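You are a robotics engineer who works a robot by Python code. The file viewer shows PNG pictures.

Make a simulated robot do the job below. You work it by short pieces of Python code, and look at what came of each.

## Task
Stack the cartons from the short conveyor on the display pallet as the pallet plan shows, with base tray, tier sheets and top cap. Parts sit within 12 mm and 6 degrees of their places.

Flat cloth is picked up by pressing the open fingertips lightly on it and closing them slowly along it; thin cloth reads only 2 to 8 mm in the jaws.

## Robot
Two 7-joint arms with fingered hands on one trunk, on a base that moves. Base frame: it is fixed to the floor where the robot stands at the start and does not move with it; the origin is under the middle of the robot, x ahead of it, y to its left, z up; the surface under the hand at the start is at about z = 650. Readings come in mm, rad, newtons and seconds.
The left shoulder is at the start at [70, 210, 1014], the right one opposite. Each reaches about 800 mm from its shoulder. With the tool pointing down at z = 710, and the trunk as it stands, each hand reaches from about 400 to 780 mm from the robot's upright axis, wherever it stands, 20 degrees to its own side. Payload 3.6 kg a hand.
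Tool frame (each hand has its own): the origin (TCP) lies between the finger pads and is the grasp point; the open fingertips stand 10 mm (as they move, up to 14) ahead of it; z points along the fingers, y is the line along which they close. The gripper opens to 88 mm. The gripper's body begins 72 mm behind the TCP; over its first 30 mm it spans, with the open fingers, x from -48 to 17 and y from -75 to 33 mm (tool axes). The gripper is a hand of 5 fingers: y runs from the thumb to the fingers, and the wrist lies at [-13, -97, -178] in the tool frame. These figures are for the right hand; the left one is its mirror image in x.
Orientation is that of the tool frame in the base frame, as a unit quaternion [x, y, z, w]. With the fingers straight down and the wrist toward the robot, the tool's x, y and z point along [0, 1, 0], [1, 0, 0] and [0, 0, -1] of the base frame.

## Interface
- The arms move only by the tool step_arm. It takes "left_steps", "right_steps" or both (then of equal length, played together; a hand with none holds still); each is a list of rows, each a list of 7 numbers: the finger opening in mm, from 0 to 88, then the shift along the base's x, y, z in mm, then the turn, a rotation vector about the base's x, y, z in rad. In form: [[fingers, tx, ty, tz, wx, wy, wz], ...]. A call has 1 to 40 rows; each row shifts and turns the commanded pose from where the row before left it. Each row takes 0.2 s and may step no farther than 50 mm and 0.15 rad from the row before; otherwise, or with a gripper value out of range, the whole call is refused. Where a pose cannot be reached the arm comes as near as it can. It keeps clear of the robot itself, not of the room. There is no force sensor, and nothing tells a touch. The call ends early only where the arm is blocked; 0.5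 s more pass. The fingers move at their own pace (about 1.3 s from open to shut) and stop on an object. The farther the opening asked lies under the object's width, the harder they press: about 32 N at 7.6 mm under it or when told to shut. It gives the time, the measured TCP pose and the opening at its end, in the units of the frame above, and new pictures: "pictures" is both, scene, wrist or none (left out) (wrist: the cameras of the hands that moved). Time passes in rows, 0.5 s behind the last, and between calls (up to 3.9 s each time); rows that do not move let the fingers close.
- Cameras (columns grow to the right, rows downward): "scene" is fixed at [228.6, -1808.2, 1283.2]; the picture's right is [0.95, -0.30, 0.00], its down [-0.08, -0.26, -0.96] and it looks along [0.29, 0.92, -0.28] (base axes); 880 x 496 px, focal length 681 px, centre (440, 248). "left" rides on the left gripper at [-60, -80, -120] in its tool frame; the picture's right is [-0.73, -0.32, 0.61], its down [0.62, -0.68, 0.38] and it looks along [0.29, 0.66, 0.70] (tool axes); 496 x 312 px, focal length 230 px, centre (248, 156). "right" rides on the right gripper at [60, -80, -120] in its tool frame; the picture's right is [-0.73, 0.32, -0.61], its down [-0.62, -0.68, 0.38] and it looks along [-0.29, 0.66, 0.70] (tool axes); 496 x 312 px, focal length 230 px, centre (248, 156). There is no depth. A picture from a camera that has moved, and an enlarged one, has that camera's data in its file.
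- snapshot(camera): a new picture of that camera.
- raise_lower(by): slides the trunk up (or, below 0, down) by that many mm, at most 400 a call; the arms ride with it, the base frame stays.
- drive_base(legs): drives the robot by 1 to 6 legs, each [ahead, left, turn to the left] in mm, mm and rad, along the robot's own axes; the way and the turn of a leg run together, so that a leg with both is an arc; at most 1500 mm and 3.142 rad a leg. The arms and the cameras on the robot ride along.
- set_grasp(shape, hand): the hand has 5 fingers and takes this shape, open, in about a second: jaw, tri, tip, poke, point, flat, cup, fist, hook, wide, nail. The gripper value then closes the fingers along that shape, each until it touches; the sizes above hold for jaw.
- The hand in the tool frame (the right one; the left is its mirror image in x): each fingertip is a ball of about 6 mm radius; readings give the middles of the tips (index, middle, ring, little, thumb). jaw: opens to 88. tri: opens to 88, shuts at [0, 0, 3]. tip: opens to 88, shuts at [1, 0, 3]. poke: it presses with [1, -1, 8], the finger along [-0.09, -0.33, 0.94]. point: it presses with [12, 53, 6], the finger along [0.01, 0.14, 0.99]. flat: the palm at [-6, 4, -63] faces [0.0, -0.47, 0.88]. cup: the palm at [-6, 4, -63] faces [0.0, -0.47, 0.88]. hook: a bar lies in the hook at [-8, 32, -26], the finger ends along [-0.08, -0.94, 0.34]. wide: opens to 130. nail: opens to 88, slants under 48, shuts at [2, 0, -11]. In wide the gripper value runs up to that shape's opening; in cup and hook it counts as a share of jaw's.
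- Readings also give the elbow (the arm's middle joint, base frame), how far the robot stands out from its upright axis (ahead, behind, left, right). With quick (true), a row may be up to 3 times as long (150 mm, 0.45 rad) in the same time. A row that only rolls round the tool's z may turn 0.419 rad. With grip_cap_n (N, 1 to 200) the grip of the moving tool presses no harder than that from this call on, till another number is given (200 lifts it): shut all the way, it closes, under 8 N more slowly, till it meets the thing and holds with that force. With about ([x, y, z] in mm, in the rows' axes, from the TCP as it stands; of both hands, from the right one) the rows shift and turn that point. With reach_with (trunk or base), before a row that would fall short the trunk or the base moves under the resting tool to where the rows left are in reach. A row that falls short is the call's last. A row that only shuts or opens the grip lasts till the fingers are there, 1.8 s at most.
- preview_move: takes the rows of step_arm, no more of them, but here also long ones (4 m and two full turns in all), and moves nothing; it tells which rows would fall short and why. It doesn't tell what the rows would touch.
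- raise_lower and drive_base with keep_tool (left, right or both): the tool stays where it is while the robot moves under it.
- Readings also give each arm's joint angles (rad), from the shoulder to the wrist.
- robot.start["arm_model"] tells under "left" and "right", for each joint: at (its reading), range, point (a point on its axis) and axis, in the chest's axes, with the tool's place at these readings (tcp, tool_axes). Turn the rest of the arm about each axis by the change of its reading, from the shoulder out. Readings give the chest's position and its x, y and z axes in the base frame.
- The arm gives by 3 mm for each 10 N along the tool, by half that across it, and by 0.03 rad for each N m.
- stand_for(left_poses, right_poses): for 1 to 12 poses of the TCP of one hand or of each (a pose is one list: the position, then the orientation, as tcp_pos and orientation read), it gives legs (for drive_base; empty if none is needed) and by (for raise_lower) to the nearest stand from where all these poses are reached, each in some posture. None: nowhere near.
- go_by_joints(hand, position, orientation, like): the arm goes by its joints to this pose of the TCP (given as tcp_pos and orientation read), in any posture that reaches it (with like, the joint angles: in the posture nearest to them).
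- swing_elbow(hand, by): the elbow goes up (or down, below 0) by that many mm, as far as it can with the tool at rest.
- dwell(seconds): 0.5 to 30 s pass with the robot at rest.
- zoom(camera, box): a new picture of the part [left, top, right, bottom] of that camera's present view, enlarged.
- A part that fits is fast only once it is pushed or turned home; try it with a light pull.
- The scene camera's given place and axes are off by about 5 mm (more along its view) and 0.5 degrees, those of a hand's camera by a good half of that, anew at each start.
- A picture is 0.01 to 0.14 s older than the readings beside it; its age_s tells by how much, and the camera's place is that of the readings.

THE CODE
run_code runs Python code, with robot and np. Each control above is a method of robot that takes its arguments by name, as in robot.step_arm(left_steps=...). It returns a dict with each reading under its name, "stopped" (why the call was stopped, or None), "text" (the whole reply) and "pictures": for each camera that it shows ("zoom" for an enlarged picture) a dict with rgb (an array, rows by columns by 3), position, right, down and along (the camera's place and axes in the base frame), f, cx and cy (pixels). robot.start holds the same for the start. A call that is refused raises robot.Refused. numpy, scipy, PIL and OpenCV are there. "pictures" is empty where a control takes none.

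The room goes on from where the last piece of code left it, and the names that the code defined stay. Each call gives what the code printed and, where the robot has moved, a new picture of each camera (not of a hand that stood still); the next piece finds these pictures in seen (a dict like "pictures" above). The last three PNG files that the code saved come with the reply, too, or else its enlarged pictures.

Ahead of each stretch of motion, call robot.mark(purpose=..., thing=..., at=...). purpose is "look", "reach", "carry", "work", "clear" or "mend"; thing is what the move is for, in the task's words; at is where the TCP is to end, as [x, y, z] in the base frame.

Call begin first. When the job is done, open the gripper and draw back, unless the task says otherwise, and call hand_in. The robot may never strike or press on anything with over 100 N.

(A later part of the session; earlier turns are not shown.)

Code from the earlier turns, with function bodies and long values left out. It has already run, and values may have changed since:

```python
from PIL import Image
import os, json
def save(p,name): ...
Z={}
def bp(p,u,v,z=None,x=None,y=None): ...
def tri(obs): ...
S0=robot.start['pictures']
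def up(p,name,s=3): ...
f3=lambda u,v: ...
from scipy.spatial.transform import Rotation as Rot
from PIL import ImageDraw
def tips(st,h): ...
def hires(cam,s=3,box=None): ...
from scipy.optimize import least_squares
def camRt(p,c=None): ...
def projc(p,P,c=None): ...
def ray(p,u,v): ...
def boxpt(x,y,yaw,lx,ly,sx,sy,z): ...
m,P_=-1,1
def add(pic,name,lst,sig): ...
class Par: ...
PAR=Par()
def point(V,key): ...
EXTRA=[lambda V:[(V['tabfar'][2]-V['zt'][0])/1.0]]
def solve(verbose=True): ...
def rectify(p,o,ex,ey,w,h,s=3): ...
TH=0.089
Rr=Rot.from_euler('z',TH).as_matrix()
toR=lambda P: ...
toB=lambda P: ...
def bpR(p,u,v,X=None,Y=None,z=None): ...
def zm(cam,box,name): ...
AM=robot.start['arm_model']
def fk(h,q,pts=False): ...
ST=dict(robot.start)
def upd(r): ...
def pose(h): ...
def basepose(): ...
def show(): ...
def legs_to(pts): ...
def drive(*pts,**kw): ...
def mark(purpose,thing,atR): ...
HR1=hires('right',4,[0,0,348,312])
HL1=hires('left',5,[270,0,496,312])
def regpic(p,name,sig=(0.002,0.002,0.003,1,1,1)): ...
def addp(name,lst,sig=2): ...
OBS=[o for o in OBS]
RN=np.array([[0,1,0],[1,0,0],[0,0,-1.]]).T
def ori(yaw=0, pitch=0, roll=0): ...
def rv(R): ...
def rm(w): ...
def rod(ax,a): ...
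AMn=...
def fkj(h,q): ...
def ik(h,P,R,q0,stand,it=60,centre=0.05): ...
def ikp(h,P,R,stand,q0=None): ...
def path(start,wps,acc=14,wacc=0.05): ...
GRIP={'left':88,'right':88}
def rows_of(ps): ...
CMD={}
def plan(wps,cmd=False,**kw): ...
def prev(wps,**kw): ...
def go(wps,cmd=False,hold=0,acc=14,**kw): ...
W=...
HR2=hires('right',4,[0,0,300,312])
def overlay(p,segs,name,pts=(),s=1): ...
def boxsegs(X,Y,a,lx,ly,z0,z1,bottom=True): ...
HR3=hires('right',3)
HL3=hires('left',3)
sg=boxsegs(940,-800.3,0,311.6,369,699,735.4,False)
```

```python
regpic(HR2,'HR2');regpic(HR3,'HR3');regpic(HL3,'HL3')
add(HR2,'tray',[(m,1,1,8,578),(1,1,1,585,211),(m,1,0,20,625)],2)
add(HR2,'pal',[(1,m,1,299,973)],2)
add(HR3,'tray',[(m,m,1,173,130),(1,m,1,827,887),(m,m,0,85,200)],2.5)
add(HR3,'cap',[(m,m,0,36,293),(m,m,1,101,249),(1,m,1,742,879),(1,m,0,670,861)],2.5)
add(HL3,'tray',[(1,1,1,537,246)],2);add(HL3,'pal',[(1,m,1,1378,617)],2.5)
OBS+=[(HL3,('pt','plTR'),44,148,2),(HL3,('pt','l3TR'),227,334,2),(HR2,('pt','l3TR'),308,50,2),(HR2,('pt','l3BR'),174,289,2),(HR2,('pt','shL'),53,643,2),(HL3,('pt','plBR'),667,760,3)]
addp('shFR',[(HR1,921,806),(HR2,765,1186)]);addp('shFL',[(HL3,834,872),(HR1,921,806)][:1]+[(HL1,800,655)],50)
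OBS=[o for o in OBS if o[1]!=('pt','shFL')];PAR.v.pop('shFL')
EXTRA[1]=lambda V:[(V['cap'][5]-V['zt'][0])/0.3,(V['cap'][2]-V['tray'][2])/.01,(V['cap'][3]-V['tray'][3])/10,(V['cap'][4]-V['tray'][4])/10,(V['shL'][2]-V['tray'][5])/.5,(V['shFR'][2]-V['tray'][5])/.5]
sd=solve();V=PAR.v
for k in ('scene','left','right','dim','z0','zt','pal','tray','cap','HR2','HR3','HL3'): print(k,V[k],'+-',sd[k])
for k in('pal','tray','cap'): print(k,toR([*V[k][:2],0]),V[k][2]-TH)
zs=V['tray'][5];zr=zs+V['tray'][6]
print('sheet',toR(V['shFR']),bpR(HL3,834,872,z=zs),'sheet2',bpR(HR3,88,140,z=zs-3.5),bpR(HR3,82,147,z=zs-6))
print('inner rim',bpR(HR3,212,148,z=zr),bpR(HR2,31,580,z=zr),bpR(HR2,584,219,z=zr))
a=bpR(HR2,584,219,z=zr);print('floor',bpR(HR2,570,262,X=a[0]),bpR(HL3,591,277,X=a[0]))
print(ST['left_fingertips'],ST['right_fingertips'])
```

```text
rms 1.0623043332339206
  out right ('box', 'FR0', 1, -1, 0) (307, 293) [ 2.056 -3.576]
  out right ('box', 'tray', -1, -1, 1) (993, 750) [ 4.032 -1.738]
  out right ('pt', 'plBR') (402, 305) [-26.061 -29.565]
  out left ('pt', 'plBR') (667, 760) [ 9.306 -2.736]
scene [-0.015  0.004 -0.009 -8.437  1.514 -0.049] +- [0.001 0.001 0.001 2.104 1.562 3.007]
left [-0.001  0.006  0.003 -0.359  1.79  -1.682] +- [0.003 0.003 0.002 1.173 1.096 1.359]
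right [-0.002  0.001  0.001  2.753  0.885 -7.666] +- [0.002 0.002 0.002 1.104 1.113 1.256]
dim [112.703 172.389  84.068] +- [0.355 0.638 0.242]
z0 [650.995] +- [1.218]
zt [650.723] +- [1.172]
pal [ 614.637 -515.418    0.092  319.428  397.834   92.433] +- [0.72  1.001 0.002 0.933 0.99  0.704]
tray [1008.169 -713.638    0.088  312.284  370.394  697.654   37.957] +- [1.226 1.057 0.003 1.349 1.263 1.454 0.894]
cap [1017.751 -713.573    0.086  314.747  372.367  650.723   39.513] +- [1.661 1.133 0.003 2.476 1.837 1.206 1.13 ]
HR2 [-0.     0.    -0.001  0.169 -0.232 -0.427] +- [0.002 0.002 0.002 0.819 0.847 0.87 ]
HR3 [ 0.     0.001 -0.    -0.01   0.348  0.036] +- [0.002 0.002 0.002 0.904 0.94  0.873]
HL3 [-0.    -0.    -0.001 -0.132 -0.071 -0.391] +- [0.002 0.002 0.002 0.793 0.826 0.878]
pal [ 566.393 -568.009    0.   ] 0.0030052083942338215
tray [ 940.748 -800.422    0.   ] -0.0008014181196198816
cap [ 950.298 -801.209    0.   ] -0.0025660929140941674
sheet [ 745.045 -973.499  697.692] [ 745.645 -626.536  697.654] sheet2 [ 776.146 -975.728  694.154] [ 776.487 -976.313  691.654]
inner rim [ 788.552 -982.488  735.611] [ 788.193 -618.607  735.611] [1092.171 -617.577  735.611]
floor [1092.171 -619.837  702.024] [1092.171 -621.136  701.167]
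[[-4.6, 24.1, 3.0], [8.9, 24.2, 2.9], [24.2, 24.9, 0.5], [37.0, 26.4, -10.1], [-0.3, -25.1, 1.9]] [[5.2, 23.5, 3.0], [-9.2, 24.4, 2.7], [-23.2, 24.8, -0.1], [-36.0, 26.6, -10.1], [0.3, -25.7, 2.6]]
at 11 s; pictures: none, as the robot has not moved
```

```python
OBS=[o for o in OBS if not(o[0] is HL3 and o[1]==('pt','plBR'))]
mark('reach','base tray',[905,-984,719])
go([dict(left=([786.5,-680,719],ori(0,0),24),right=([905,-984,719],ori(90,25),24),v=25)])
def grip(hold=1,**g):
    kw={k:g.pop(k) for k in list(g) if k not in('left','right')}
    r=upd(robot.step_arm(**{h+'_steps':[[float(v),0,0,0,0,0,0]]*hold for h,v in g.items()},**kw))
    for h,v in g.items(): GRIP[h]=v;print(' ',h,'open',ST[h+'_opening'],ST[h+'_fingertips'],pose(h)[0].round(1))
    if r['stopped']: print('STOPPED',r['stopped'])
    return r
grip(left=0,right=0)
G0={h:pose(h) for h in('left','right')}
mark('carry','base tray',[905-374,-984+232,765])
d=np.array([-30,0,75])
go([dict(left=(G0['left'][0]+[0,0,30],),right=(G0['right'][0]+[0,0,30],),v=18,r=15),dict(left=(G0['left'][0]+d,),right=(G0['right'][0]+d,),v=30)])
show()
```

```text
left rows 4 at [ 787.7 -679.5  719. ] off [ 1.2  0.5 -0. ] [-0.002 -0.004  0.   ] open 23.0
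  right rows 4 at [ 905.4 -983.4  719.7] off [0.4 0.6 0.7] [ 0.003  0.003 -0.   ] open 23.9
  left open 0.0 [[-5.1, 2.3, 3.3], [11.7, 3.0, 2.8], [24.1, 3.0, 0.4], [36.6, 2.5, -10.5], [0.0, -7.2, 2.4]] [ 787.6 -679.8  718.8]
  right open 0.0 [[5.1, 3.6, 2.8], [-7.6, 4.6, 3.0], [-22.7, 5.2, 0.3], [-36.5, 0.2, -9.3], [2.0, -5.7, 0.9]] [ 905.4 -983.3  719.5]
  left rows 5 at [ 756.3 -680.1  793.7] off [-1.3 -0.3 -0.1] [-0.001  0.001 -0.   ] open 0.0
  right rows 5 at [ 875.4 -983.6  795.6] off [ 0.1 -0.3  1.1] [ 0.001  0.002 -0.002] open 0.0
t 16.0 base [ 287.3 -633.2] 0.001 chest z 1011.9 stopped None
  left [ 756.3 -680.1  793.7] y [ 1.    -0.008  0.003] z [ 0.003 -0.    -1.   ] open 0.0 elb [ 649. -403. 1100.] q [ 1.9   0.16 -2.02  1.93  1.07 -1.24  1.93]
  right [ 875.4 -983.6  795.6] y [-0.003  1.     0.   ] z [ 0.42   0.001 -0.907] open 0.0 elb [  524. -1103.  1010.] q [ 1.6   1.09 -1.78  1.29  2.33 -0.98 -1.81]
at 16 s; pictures: scene, right, left
```

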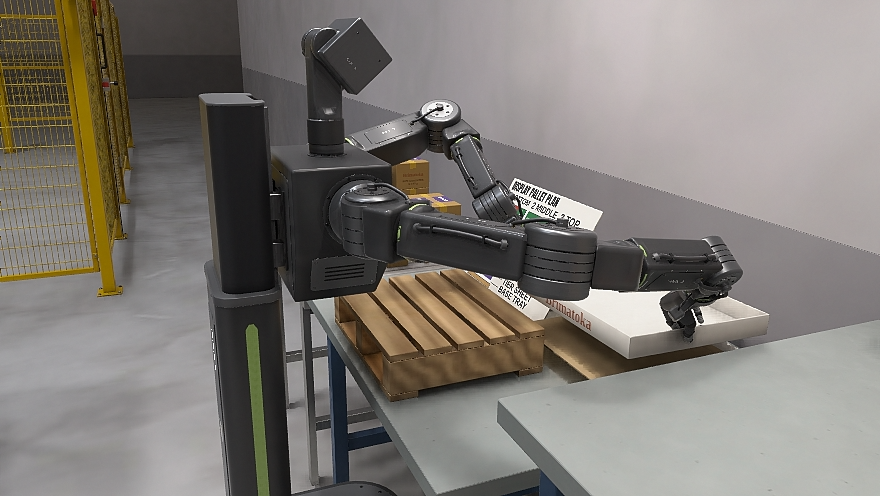

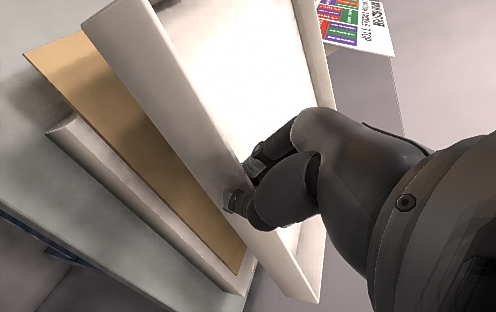

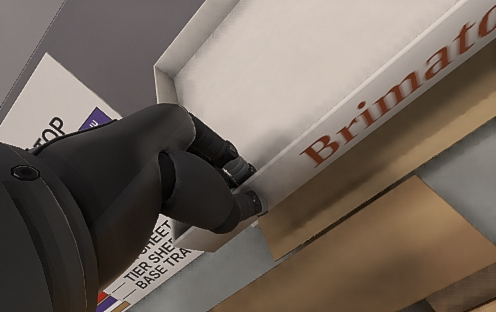

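```python
b,a=basepose()
r=drive((b[0]-215,b[1],0),(b[0]-344.4,b[1]+232.4,0));show()
HS4=hires('scene',5,[310,225,570,410]);save(HS4,'s4.png')
def carried(h,G,P):  # room point P, as rigidly carried by hand h since pose G
    p,R=pose(h);return p+R@G[1].T@(np.array(P)-G[0])
c=carried('right',G0['right'],[940.7,-800.4,697.7]);c2=carried('left',G0['left'],[940.7,-800.4,697.7]);print(c,c2)
overlay(HS4,boxsegs(c[0],c[1],basepose()[1],312.3,370.4,c[2],c[2]+38),'s4.png')
```

```text
t 19.8 base [ -62.  -402.2] 0.003 chest z 1011.3 stopped None
  left [ 413.  -448.2  793.5] y [1.    0.003 0.002] z [ 0.002  0.007 -1.   ] open 0.0 elb [ 306. -171. 1099.] q [ 1.9   0.15 -2.02  1.93  1.08 -1.25  1.93]
  right [ 531.4 -752.9  795.1] y [0.001 1.    0.001] z [ 0.42   0.001 -0.907] open 0.0 elb [ 178. -874. 1011.] q [ 1.6   1.1  -1.78  1.29  2.33 -0.98 -1.81]
[ 567.726 -570.228  773.472] [ 567.403 -566.924  771.319]
at 20 s; pictures: scene, right, left, s4.png
```

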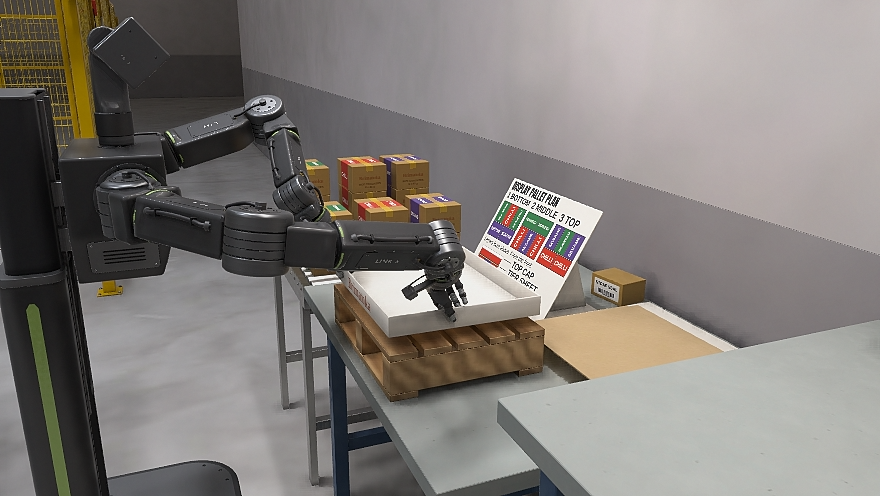

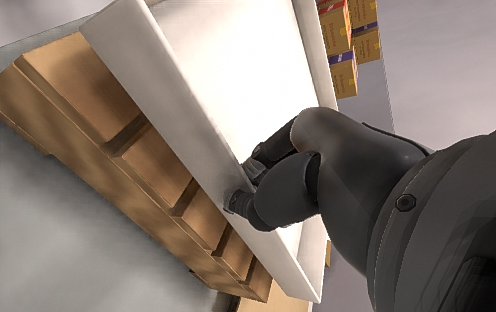

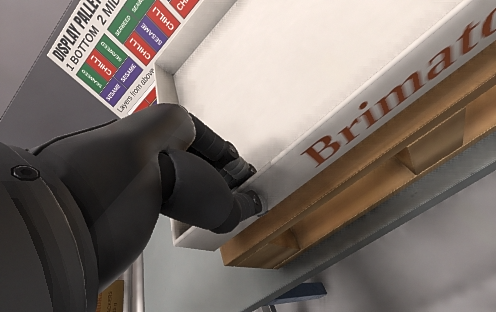

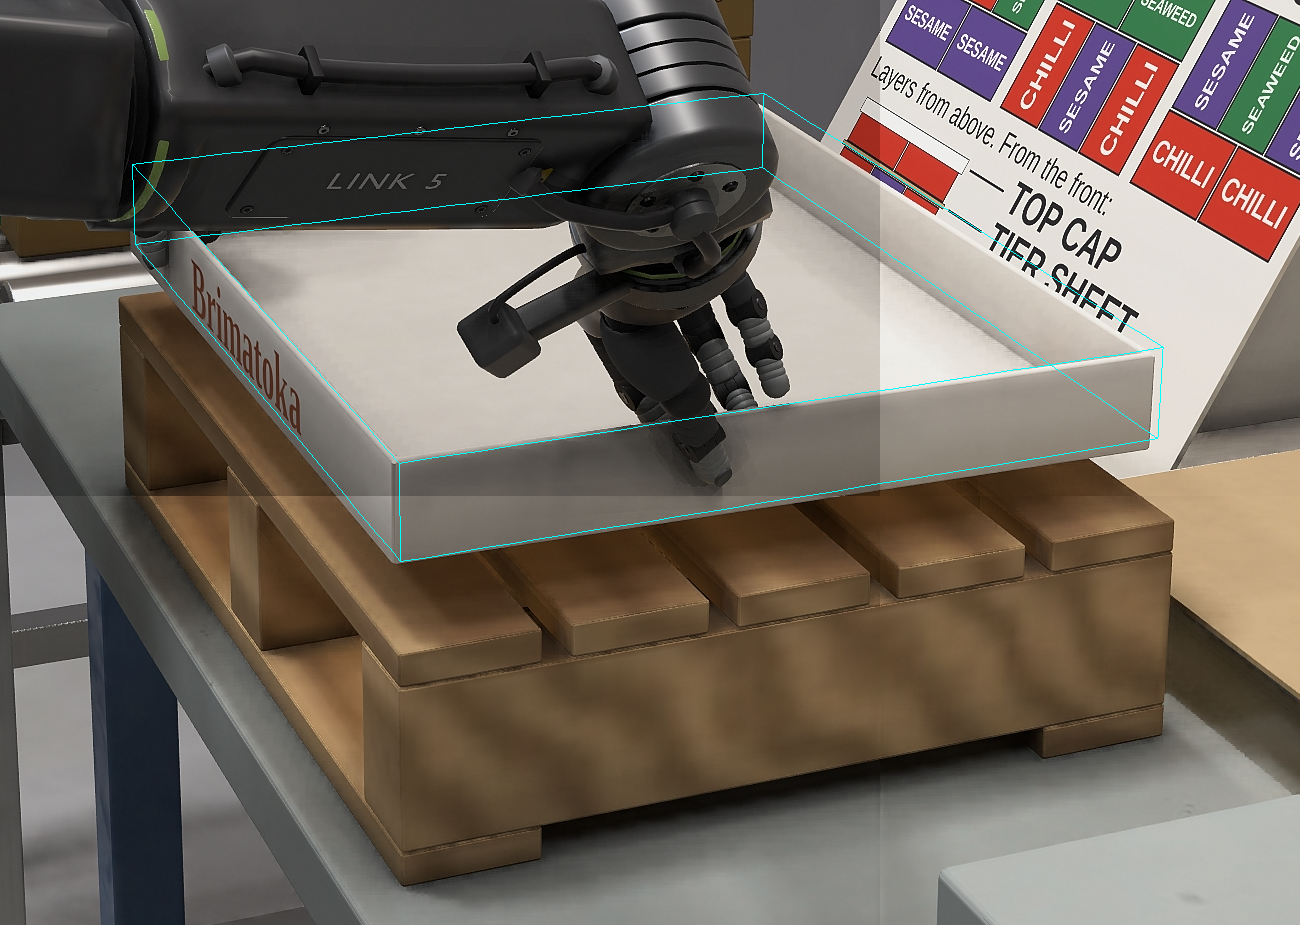

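```python
HR4=hires('right',3,[0,0,400,312]);HL4=hires('left',3,[30,0,496,312])
sg=boxsegs(c[0],c[1],basepose()[1],312.3,370.4,c[2],c[2]+38)+boxsegs(566.4,-568,0.003,319.4,397.8,650.7,743.2)
overlay(HR4,sg,'r4.png');overlay(HL4,sg,'l4.png')
```

```text
at 20 s; pictures: r4.png, l4.png
```

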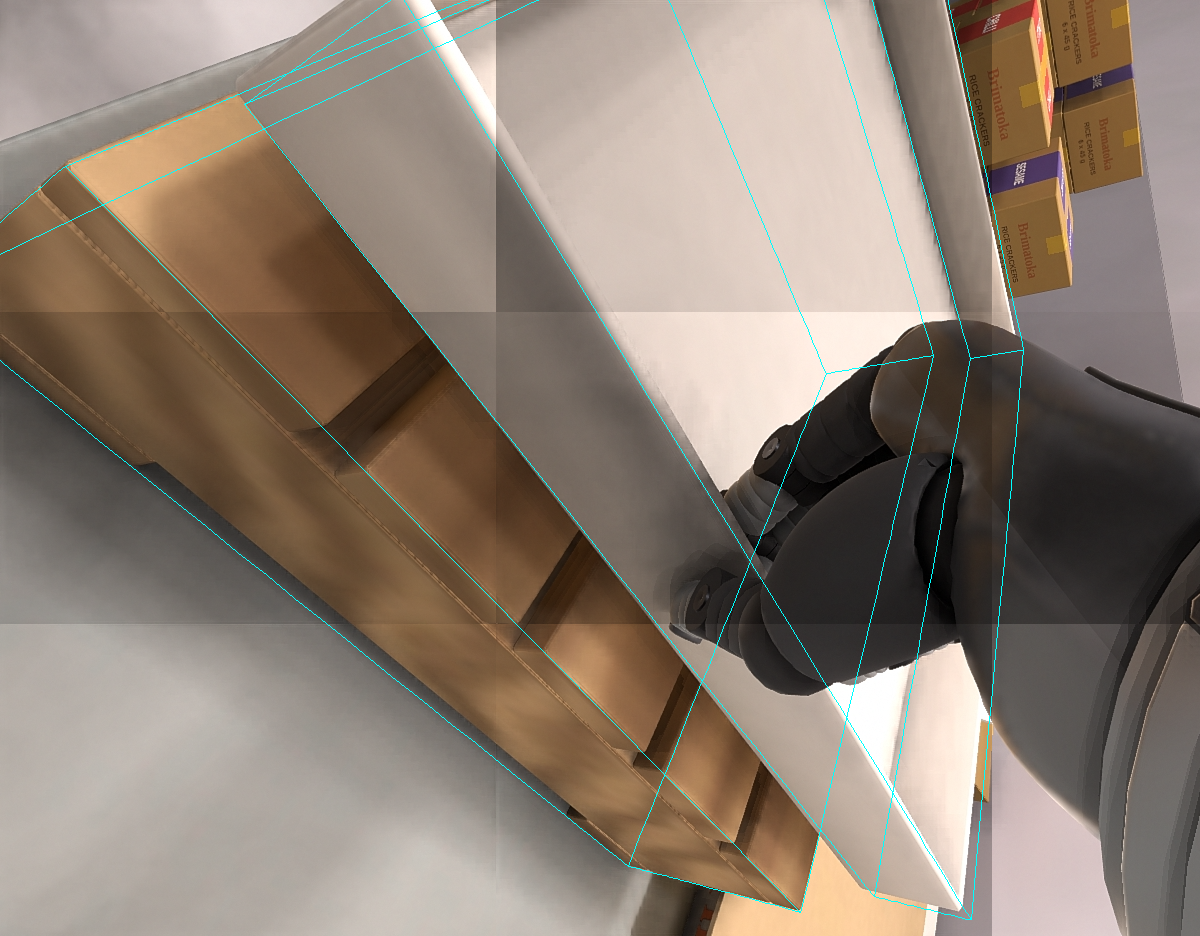

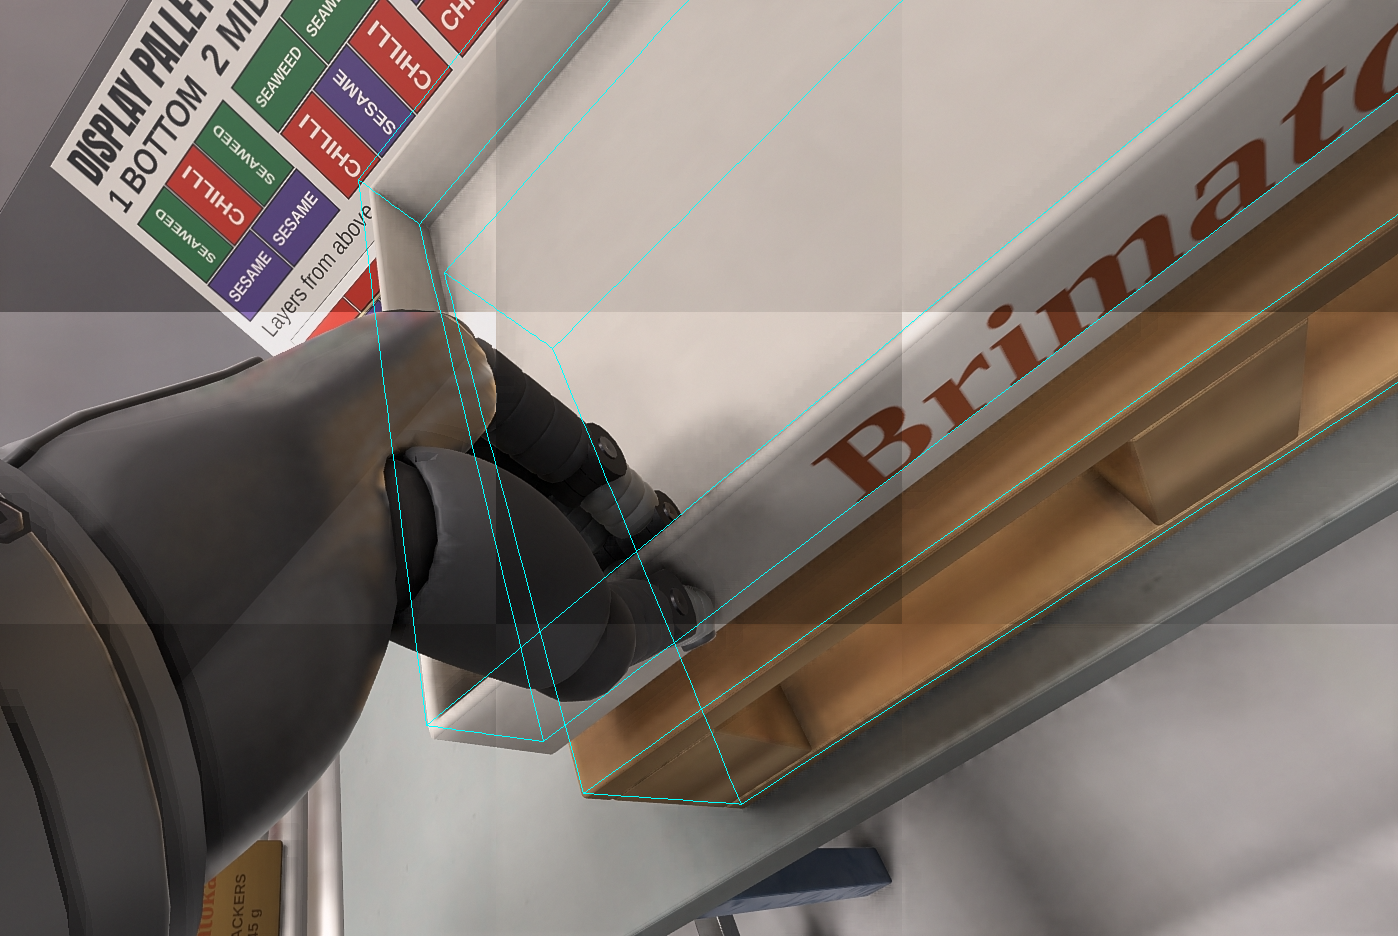

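```python
def fitbox(obs,x0,dims,free=(0,1,2,3,4,5),quiet=False):
    # x0: X,Y,zbottom,yaw,rx,ry (room); obs: (pic,sx,sy,t,u,v)
    x0=np.array(x0,float);free=list(free)
    def P(x,sx,sy,t): return x[:3]+rm([x[4],x[5],0])@rm([0,0,x[3]])@np.array([sx*dims[0]/2,sy*dims[1]/2,t*dims[2]])
    def res(y):
        x=x0.copy();x[free]=y;r=[]
        for p,sx,sy,t,u,v in obs:
            Q=toB(P(x,sx,sy,t));dist=np.linalg.norm(Q-p['position'])
            r+=list((projc(p,Q)-[u,v])*dist/p['f'])
        return np.array(r)
    s=least_squares(res,x0[free],x_scale='jac');x=x0.copy();x[free]=s.x
    if not quiet: print('fit',x,'res mm',res(s.x).round(1))
    return x
x=fitbox([(HS4,m,m,1,395,463),(HS4,m,m,0,395,562),(HS4,1,m,1,1156,349),(HS4,1,m,0,1151,440),(HR4,1,m,1,963,912),(HR4,1,m,0,861,888),(HR4,m,m,0,232,86),(HL4,1,1,1,369,190),(HL4,m,1,1,432,740),(HL4,m,1,0,553,756)],[*c,0,0,0],(312.3,370.4,38))
```

```text
fit [ 564.673 -569.514  770.993    0.006   -0.007    0.011] res mm [-0.5 -0.2 -0.3 -0.2  0.2  2.1 -0.   2.2  0.1  0.2  2.7  1.   0.5 -0.1 -1.3  0.9  0.8  0.3 -0.2 -0. ]
at 20 s; pictures: none, as the robot has not moved
```

```python
mark('carry','base tray',pose('right')[0]+[1.7,1.5,-28.5])
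pl,pr=pose('left')[0],pose('right')[0]
go([dict(left=(pl+[1.7,1.5,-29.5],),right=(pr+[1.7,1.5,-28.5],),v=12)])
mark('clear','base tray',[661,-532,875])
grip(left=22,right=22)
pl,pr=pose('left')[0],pose('right')[0]
W=[dict(left=(pl+[0,0,60],None,26),right=(pr+[0,0,60],None,26),r=25,v=30),dict(left=([662,-270,955],ori(),88),right=([661,-532,875],ori(),88))]
prev(W)
go(W);show()
```

```text
left rows 3 at [ 413.5 -446.5  765.5] off [-1.2  0.2  1.5] [-0.003 -0.003 -0.   ] open 0.0
  right rows 3 at [ 533.3 -751.2  767.2] off [0.3 0.2 0.6] [-0.    -0.     0.002] open 0.0
  left open 23.2 [[-5.2, 17.0, 3.1], [8.9, 16.7, 2.9], [22.6, 17.4, -0.2], [35.7, 18.9, -10.8], [-0.2, -18.1, 1.7]] [ 414.7 -445.5  764.3]
  right open 22.2 [[5.0, 17.1, 3.1], [-9.4, 16.7, 3.0], [-22.9, 16.5, -0.2], [-36.1, 19.0, -10.6], [-0.2, -17.4, 2.1]] [ 531.1 -750.7  766.2]
17 rows: every row is in reach
left fingertips at the last pose, as now bent (base frame): [[700.0, -215.0, 951.0], [699.0, -201.0, 951.0], [698.0, -187.0, 954.0], [699.0, -174.0, 965.0], [665.0, -213.0, 952.0]]
right fingertips at the last pose, as now bent (base frame): [[724.0, -465.0, 872.0], [726.0, -479.0, 872.0], [727.0, -493.0, 875.0], [730.0, -505.0, 886.0], [690.0, -473.0, 873.0]]
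  left rows 17 at [ 662.  -271.1  954.9] off [ 0.  -1.1 -0.1] [-0.001  0.004 -0.003] open 85.2
  right rows 17 at [ 663.2 -533.   875.5] off [ 2.2 -1.   0.5] [0.002 0.004 0.007] open 87.8
t 27.0 base [ -62.1 -402.2] 0.003 chest z 1014.0 stopped None
  left [ 662.  -271.1  954.9] y [ 1.    -0.003 -0.004] z [-0.004 -0.001 -1.   ] open 85.2 elb [ 296. -134. 1106.] q [ 1.92  0.28 -1.89  0.86  1.6  -1.08  0.62]
  right [ 663.2 -533.   875.5] y [ 1.     0.007 -0.004] z [-0.004  0.002 -1.   ] open 87.8 elb [ 301. -673. 1094.] q [ 1.9   0.28 -2.14  0.97  1.68 -0.86  0.73]
at 27 s; pictures: scene, right, left
```

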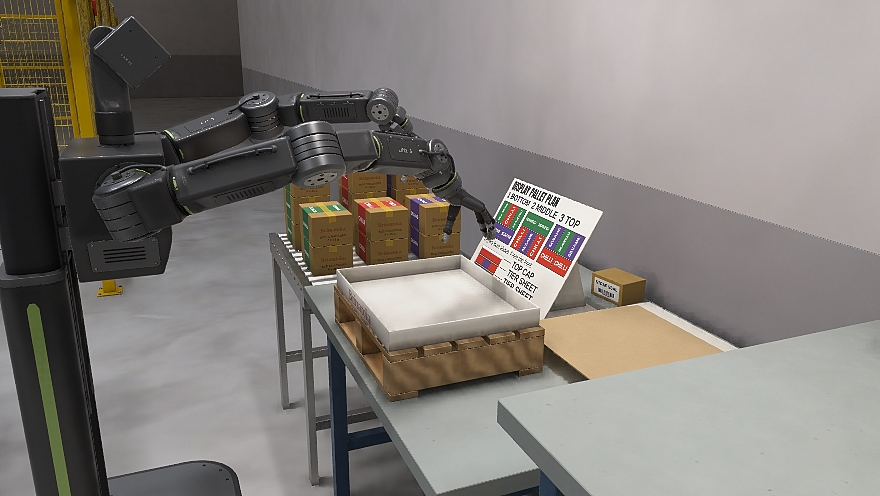

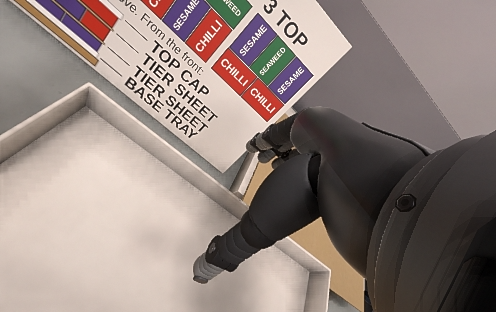

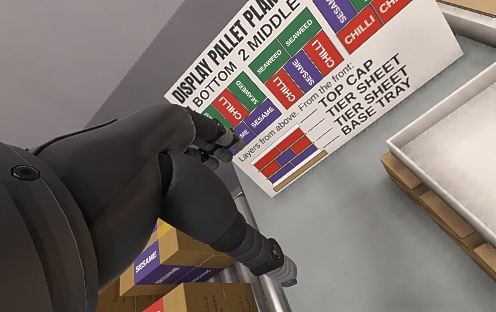

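```python
mark('reach','SESAME cartons',[818,47,805])
r=upd(robot.set_grasp(shape='wide',hand='left'));r=upd(robot.set_grasp(shape='wide',hand='right'));print(r['text'])
GRIP['left']=GRIP['right']=130
HS5=hires('scene',5,[320,175,570,375])
HR5=hires('right',3,[0,60,350,312]);HL5=hires('left',4,[340,80,496,312])
sg=boxsegs(566.4,-568,0.003,312.3,370.4,743.2,781.2,False)
overlay(HS5,sg,'s5.png');overlay(HR5,sg,'r5.png');overlay(HL5,sg,'l5.png')
```

```text
time: 28.8
left_tcp_pos: [683.5, -211.1, 954.9]
left_orientation: [0.676, 0.737, -0.002, -0.001]
left_opening: 130.2
left_shape: wide
left_fingertips: [[-4.7, 71.6, -13.1], [10.3, 71.5, -11.6], [22.6, 72.3, -15.6], [38.7, 66.5, -32.9], [-0.1, -71.7, -13.4]]
left_joint angles: [1.918, 0.284, -1.887, 0.864, 1.604, -1.08, 0.616]
left_elbow: [306.7, -106.7, 1106.4]
right_tcp_pos: [707.9, -472.0, 875.6]
right_orientation: [0.672, 0.74, -0.001, -0.002]
right_opening: 127.5
right_shape: wide
right_fingertips: [[5.2, 70.3, -11.8], [-10.0, 69.8, -10.5], [-22.3, 69.2, -13.2], [-36.5, 59.9, -27.1], [-1.5, -70.0, -13.2]]
right_joint angles: [1.895, 0.283, -2.138, 0.967, 1.682, -0.855, 0.731]
right_elbow: [359.8, -643.8, 1093.6]
trunk travel left (down, up): [-548.0, 392.0]
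robot x, y, heading: [-26.1, -406.1, 0.092]
stands out: [803.0, 267.0, 344.0, 351.0]
chest position: [-20.3, -406.7, 1014.0]
chest axes: [[0.996, 0.0898, -0.0041], [-0.0898, 0.996, 0.0], [0.004, 0.0004, 1.0]]
at 29 s; pictures: scene, right, left, s5.png, r5.png, l5.png
```

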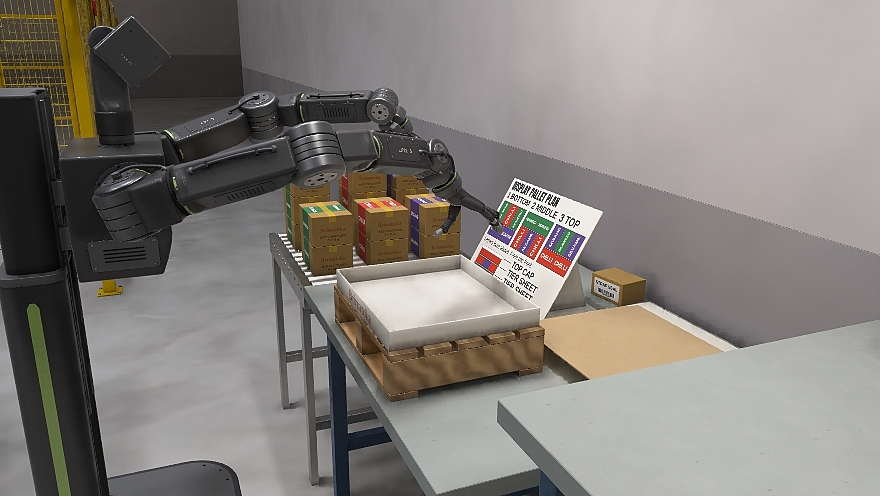

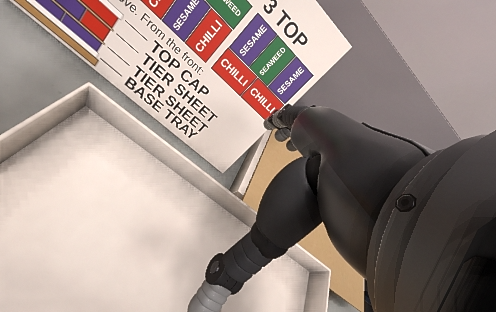

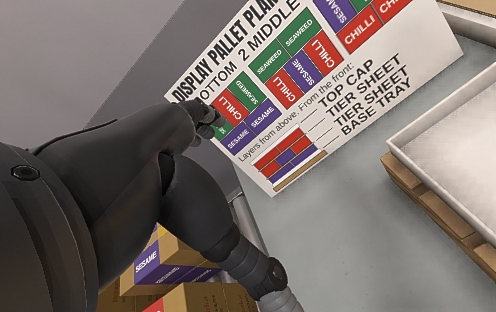

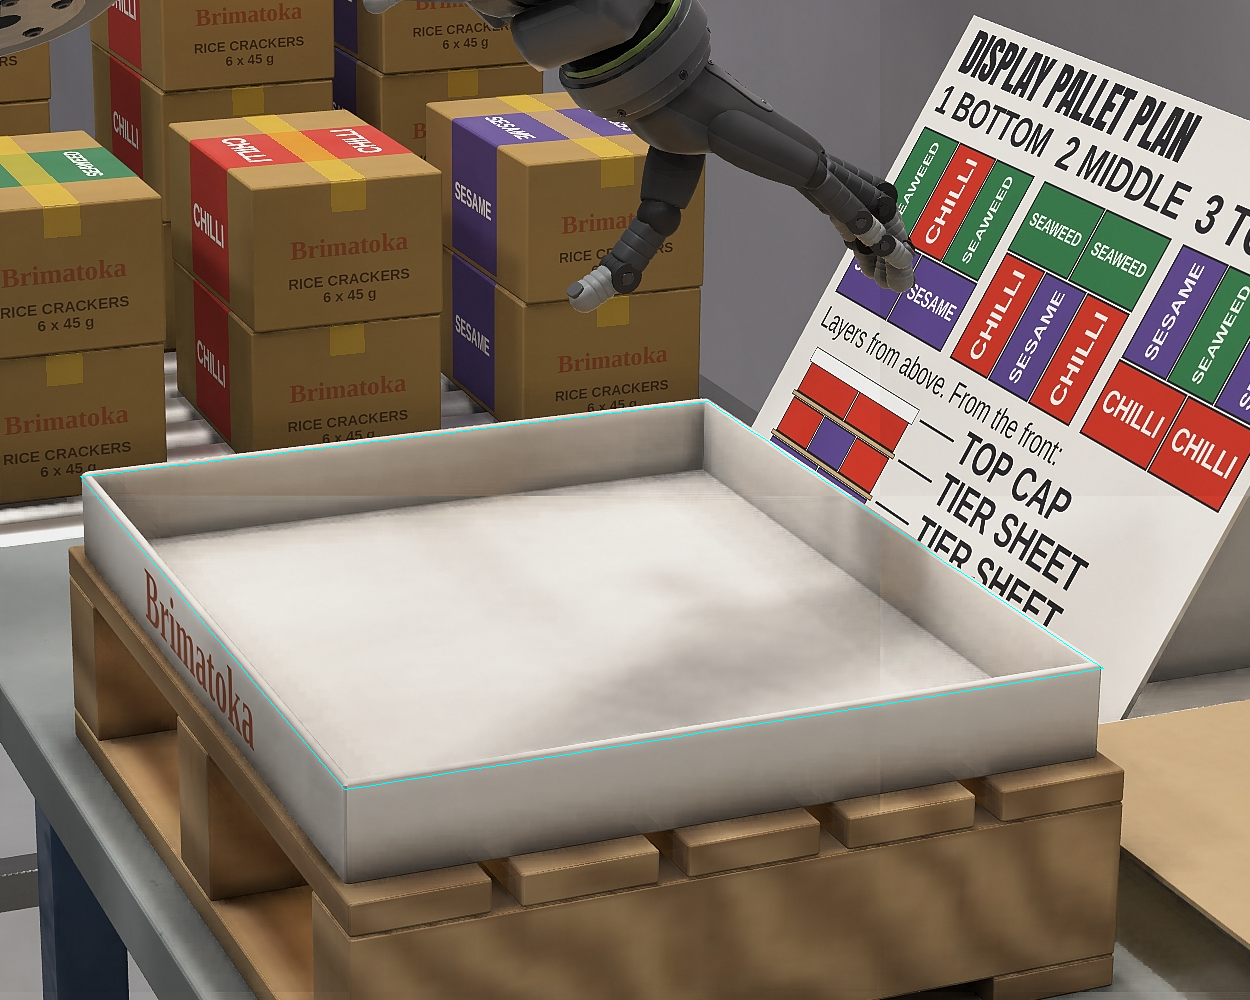

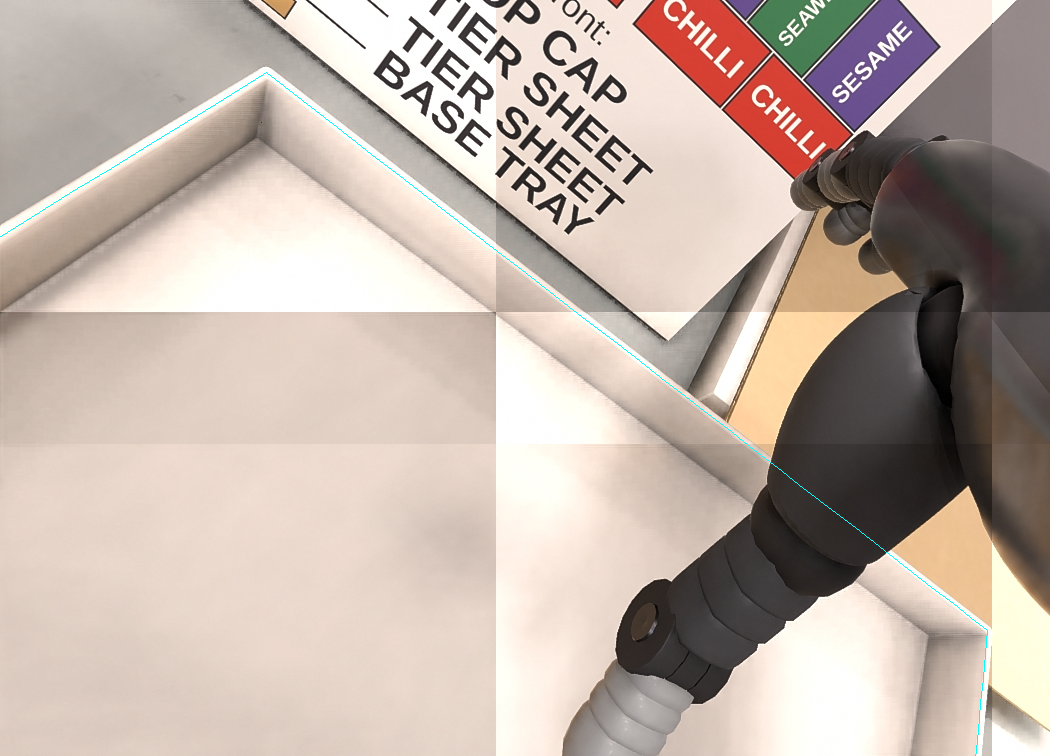

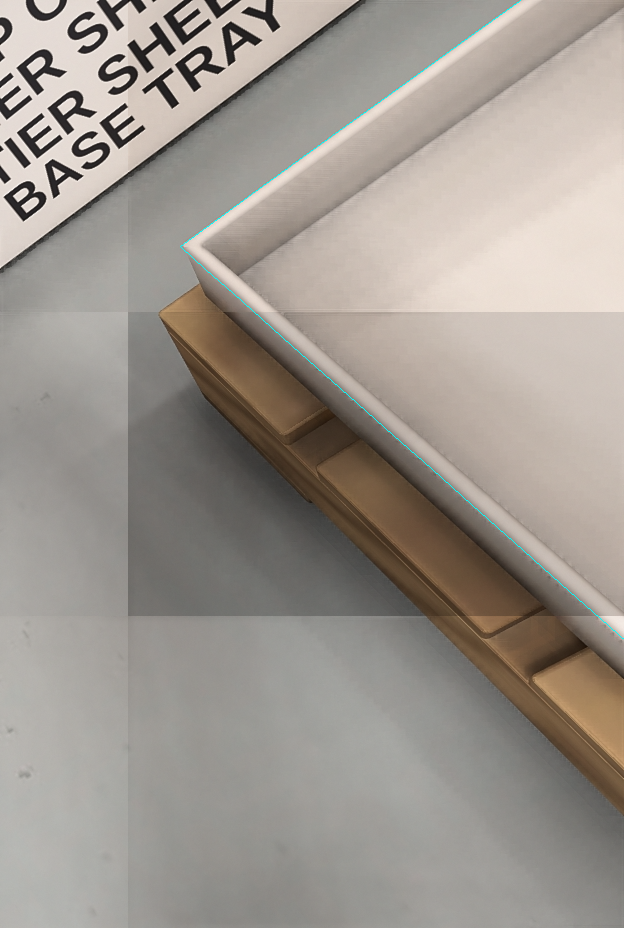

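```python
def handview(h,name,x=0,s=6,extra=None,pic=None,yr=(-110,110),zr=(-110,60)):
    p,R=pose(h);pB=toB(p);RB=Rr@R
    if pic is None:
        cs=np.array([pB+RB@[x,y,z] for y in yr for z in zr]);uv=projc(dict(S0['scene'],cam='scene'),cs)
        lo=np.floor(uv.min(0))-2;hi=np.ceil(uv.max(0))+2
        pic=zm('scene',[float(lo[0]),float(lo[1]),float(hi[0]),float(hi[1])],'tmp');os.remove('tmp.png')
    a=rectify(pic,pB+RB@[x,yr[0],zr[0]],RB[:,1],RB[:,2],yr[1]-yr[0],zr[1]-zr[0],s)
    im=Image.fromarray((255*(a/255.)**0.7).astype(np.uint8));d=ImageDraw.Draw(im)
    T=lambda y,z:((y-yr[0])*s,(z-zr[0])*s)
    for y in range(-100,101,20):
        for z in range(-100,61,20):
            u,v=T(y,z);d.line([u-3,v,u+3,v],fill='yellow');d.line([u,v-3,u,v+3],fill='yellow')
            if z==40:d.text((u+3,v+3),str(y),fill='yellow')
            if y==-100:d.text((u+3,v+3),str(z),fill='yellow')
    for t in ST[h+'_fingertips']:
        u,v=T(t[1],t[2]);d.ellipse([u-6*s,v-6*s,u+6*s,v+6*s],outline='cyan')
    im.save(name);return pic
handview('right','hv.png')
# earlier jaw-88 view
keep=dict(ST);ST.update({k:v for k,v in robot.start.items() if k.startswith('right_')});handview('right','hv88.png',pic=Z['tips']);ST.update(keep)
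```

```text
at 29 s; pictures: hv.png, hv88.png
```

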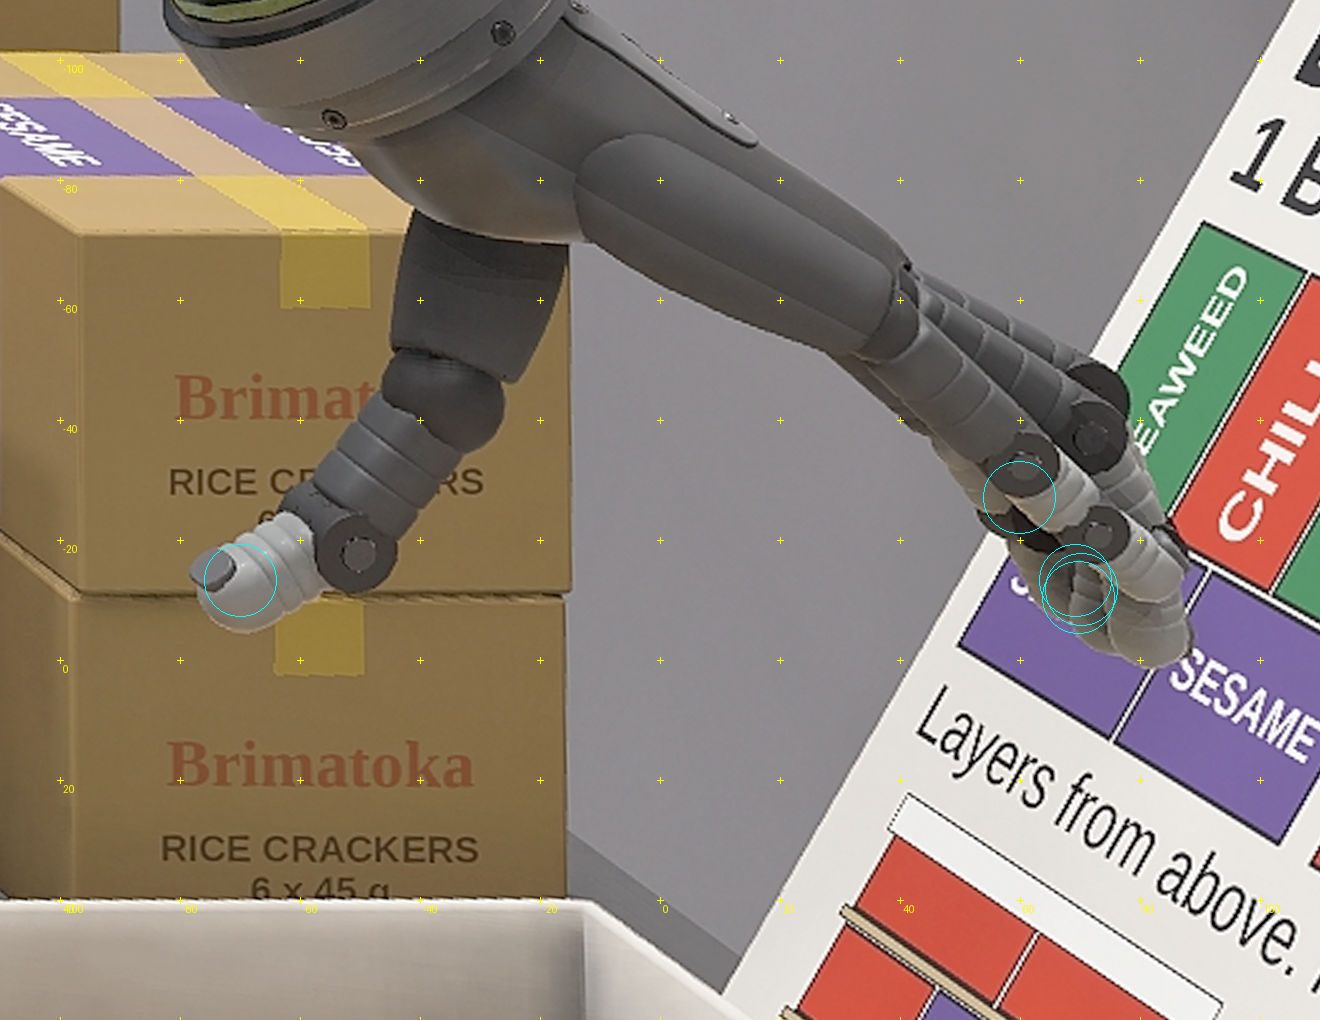

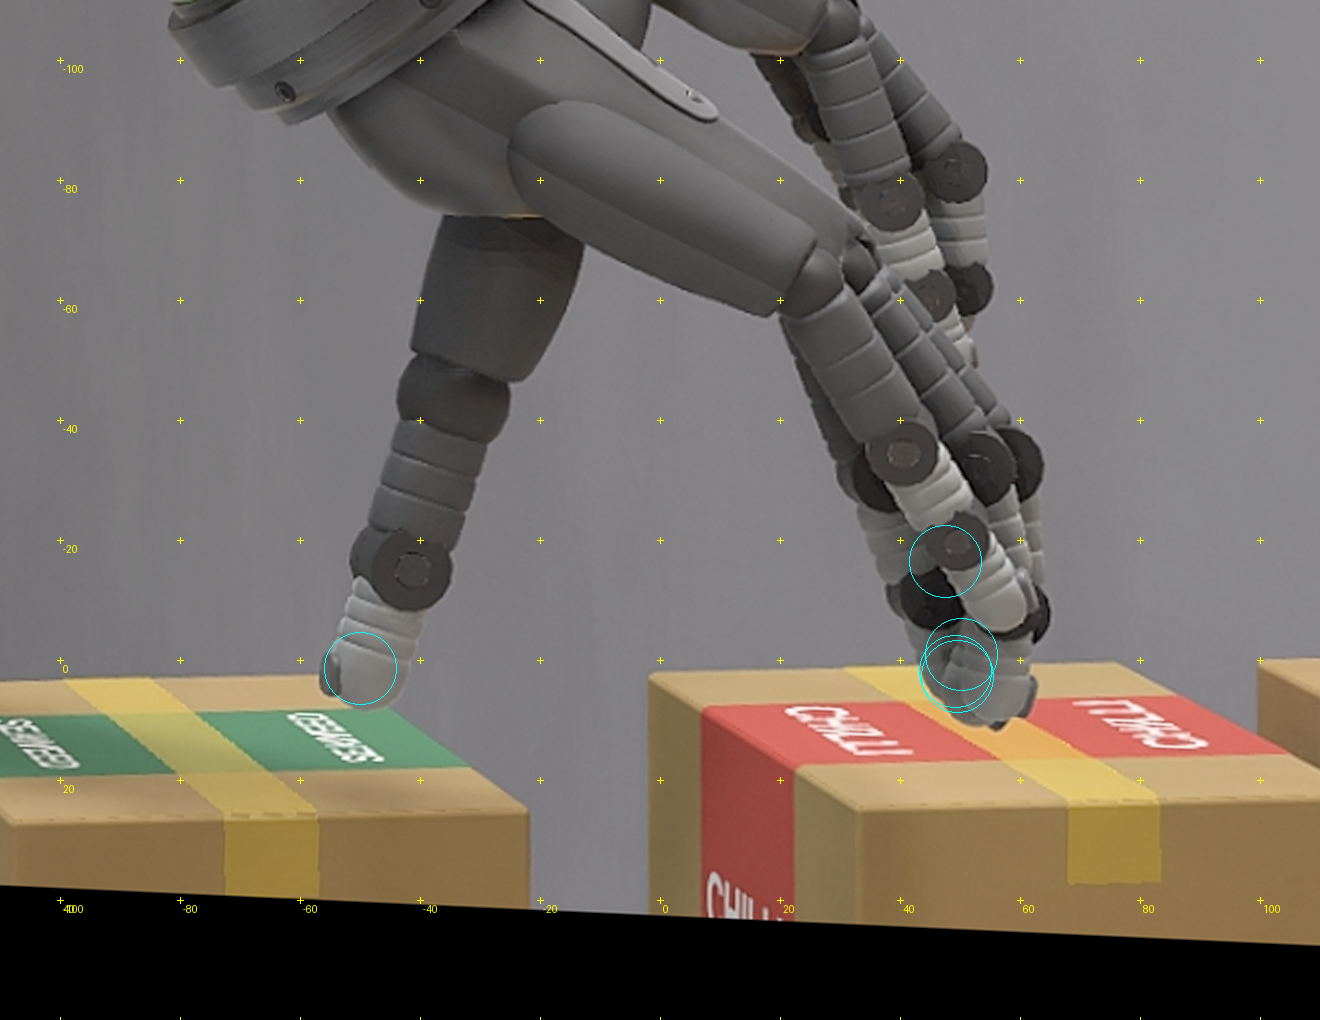

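```python
mark('reach','cartons',[672,306,880])
r=upd(robot.set_grasp(shape='flat',hand='left'));r=upd(robot.set_grasp(shape='flat',hand='right'));print(r['text'])
handview('right','hv.png',x=-9)
```

```text
time: 30.6
left_tcp_pos: [683.5, -211.1, 954.9]
left_orientation: [0.676, 0.737, -0.002, -0.001]
left_opening: 0.0
left_shape: flat
left_fingertips: [[-9.6, 81.4, -21.0], [9.2, 88.9, -16.2], [27.9, 81.9, -20.7], [45.8, 63.5, -30.4], [-33.8, 46.5, -39.2]]
left_joint angles: [1.918, 0.284, -1.887, 0.864, 1.604, -1.08, 0.616]
left_elbow: [306.7, -106.7, 1106.4]
right_tcp_pos: [707.9, -472.0, 875.6]
right_orientation: [0.672, 0.74, -0.001, -0.002]
right_opening: 80.5
right_shape: flat
right_fingertips: [[8.9, 78.9, -20.0], [-9.0, 88.3, -16.0], [-27.0, 81.7, -20.5], [-44.6, 62.0, -27.7], [45.4, 42.2, -39.2]]
right_joint angles: [1.895, 0.283, -2.138, 0.967, 1.682, -0.855, 0.731]
right_elbow: [359.8, -643.8, 1093.6]
trunk travel left (down, up): [-548.0, 392.0]
robot x, y, heading: [-26.1, -406.1, 0.092]
stands out: [819.0, 267.0, 344.0, 350.0]
chest position: [-20.2, -406.7, 1014.0]
chest axes: [[0.996, 0.0898, -0.0041], [-0.0898, 0.996, 0.0], [0.0041, 0.0004, 1.0]]
at 31 s; pictures: scene, right, left, hv.png
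```

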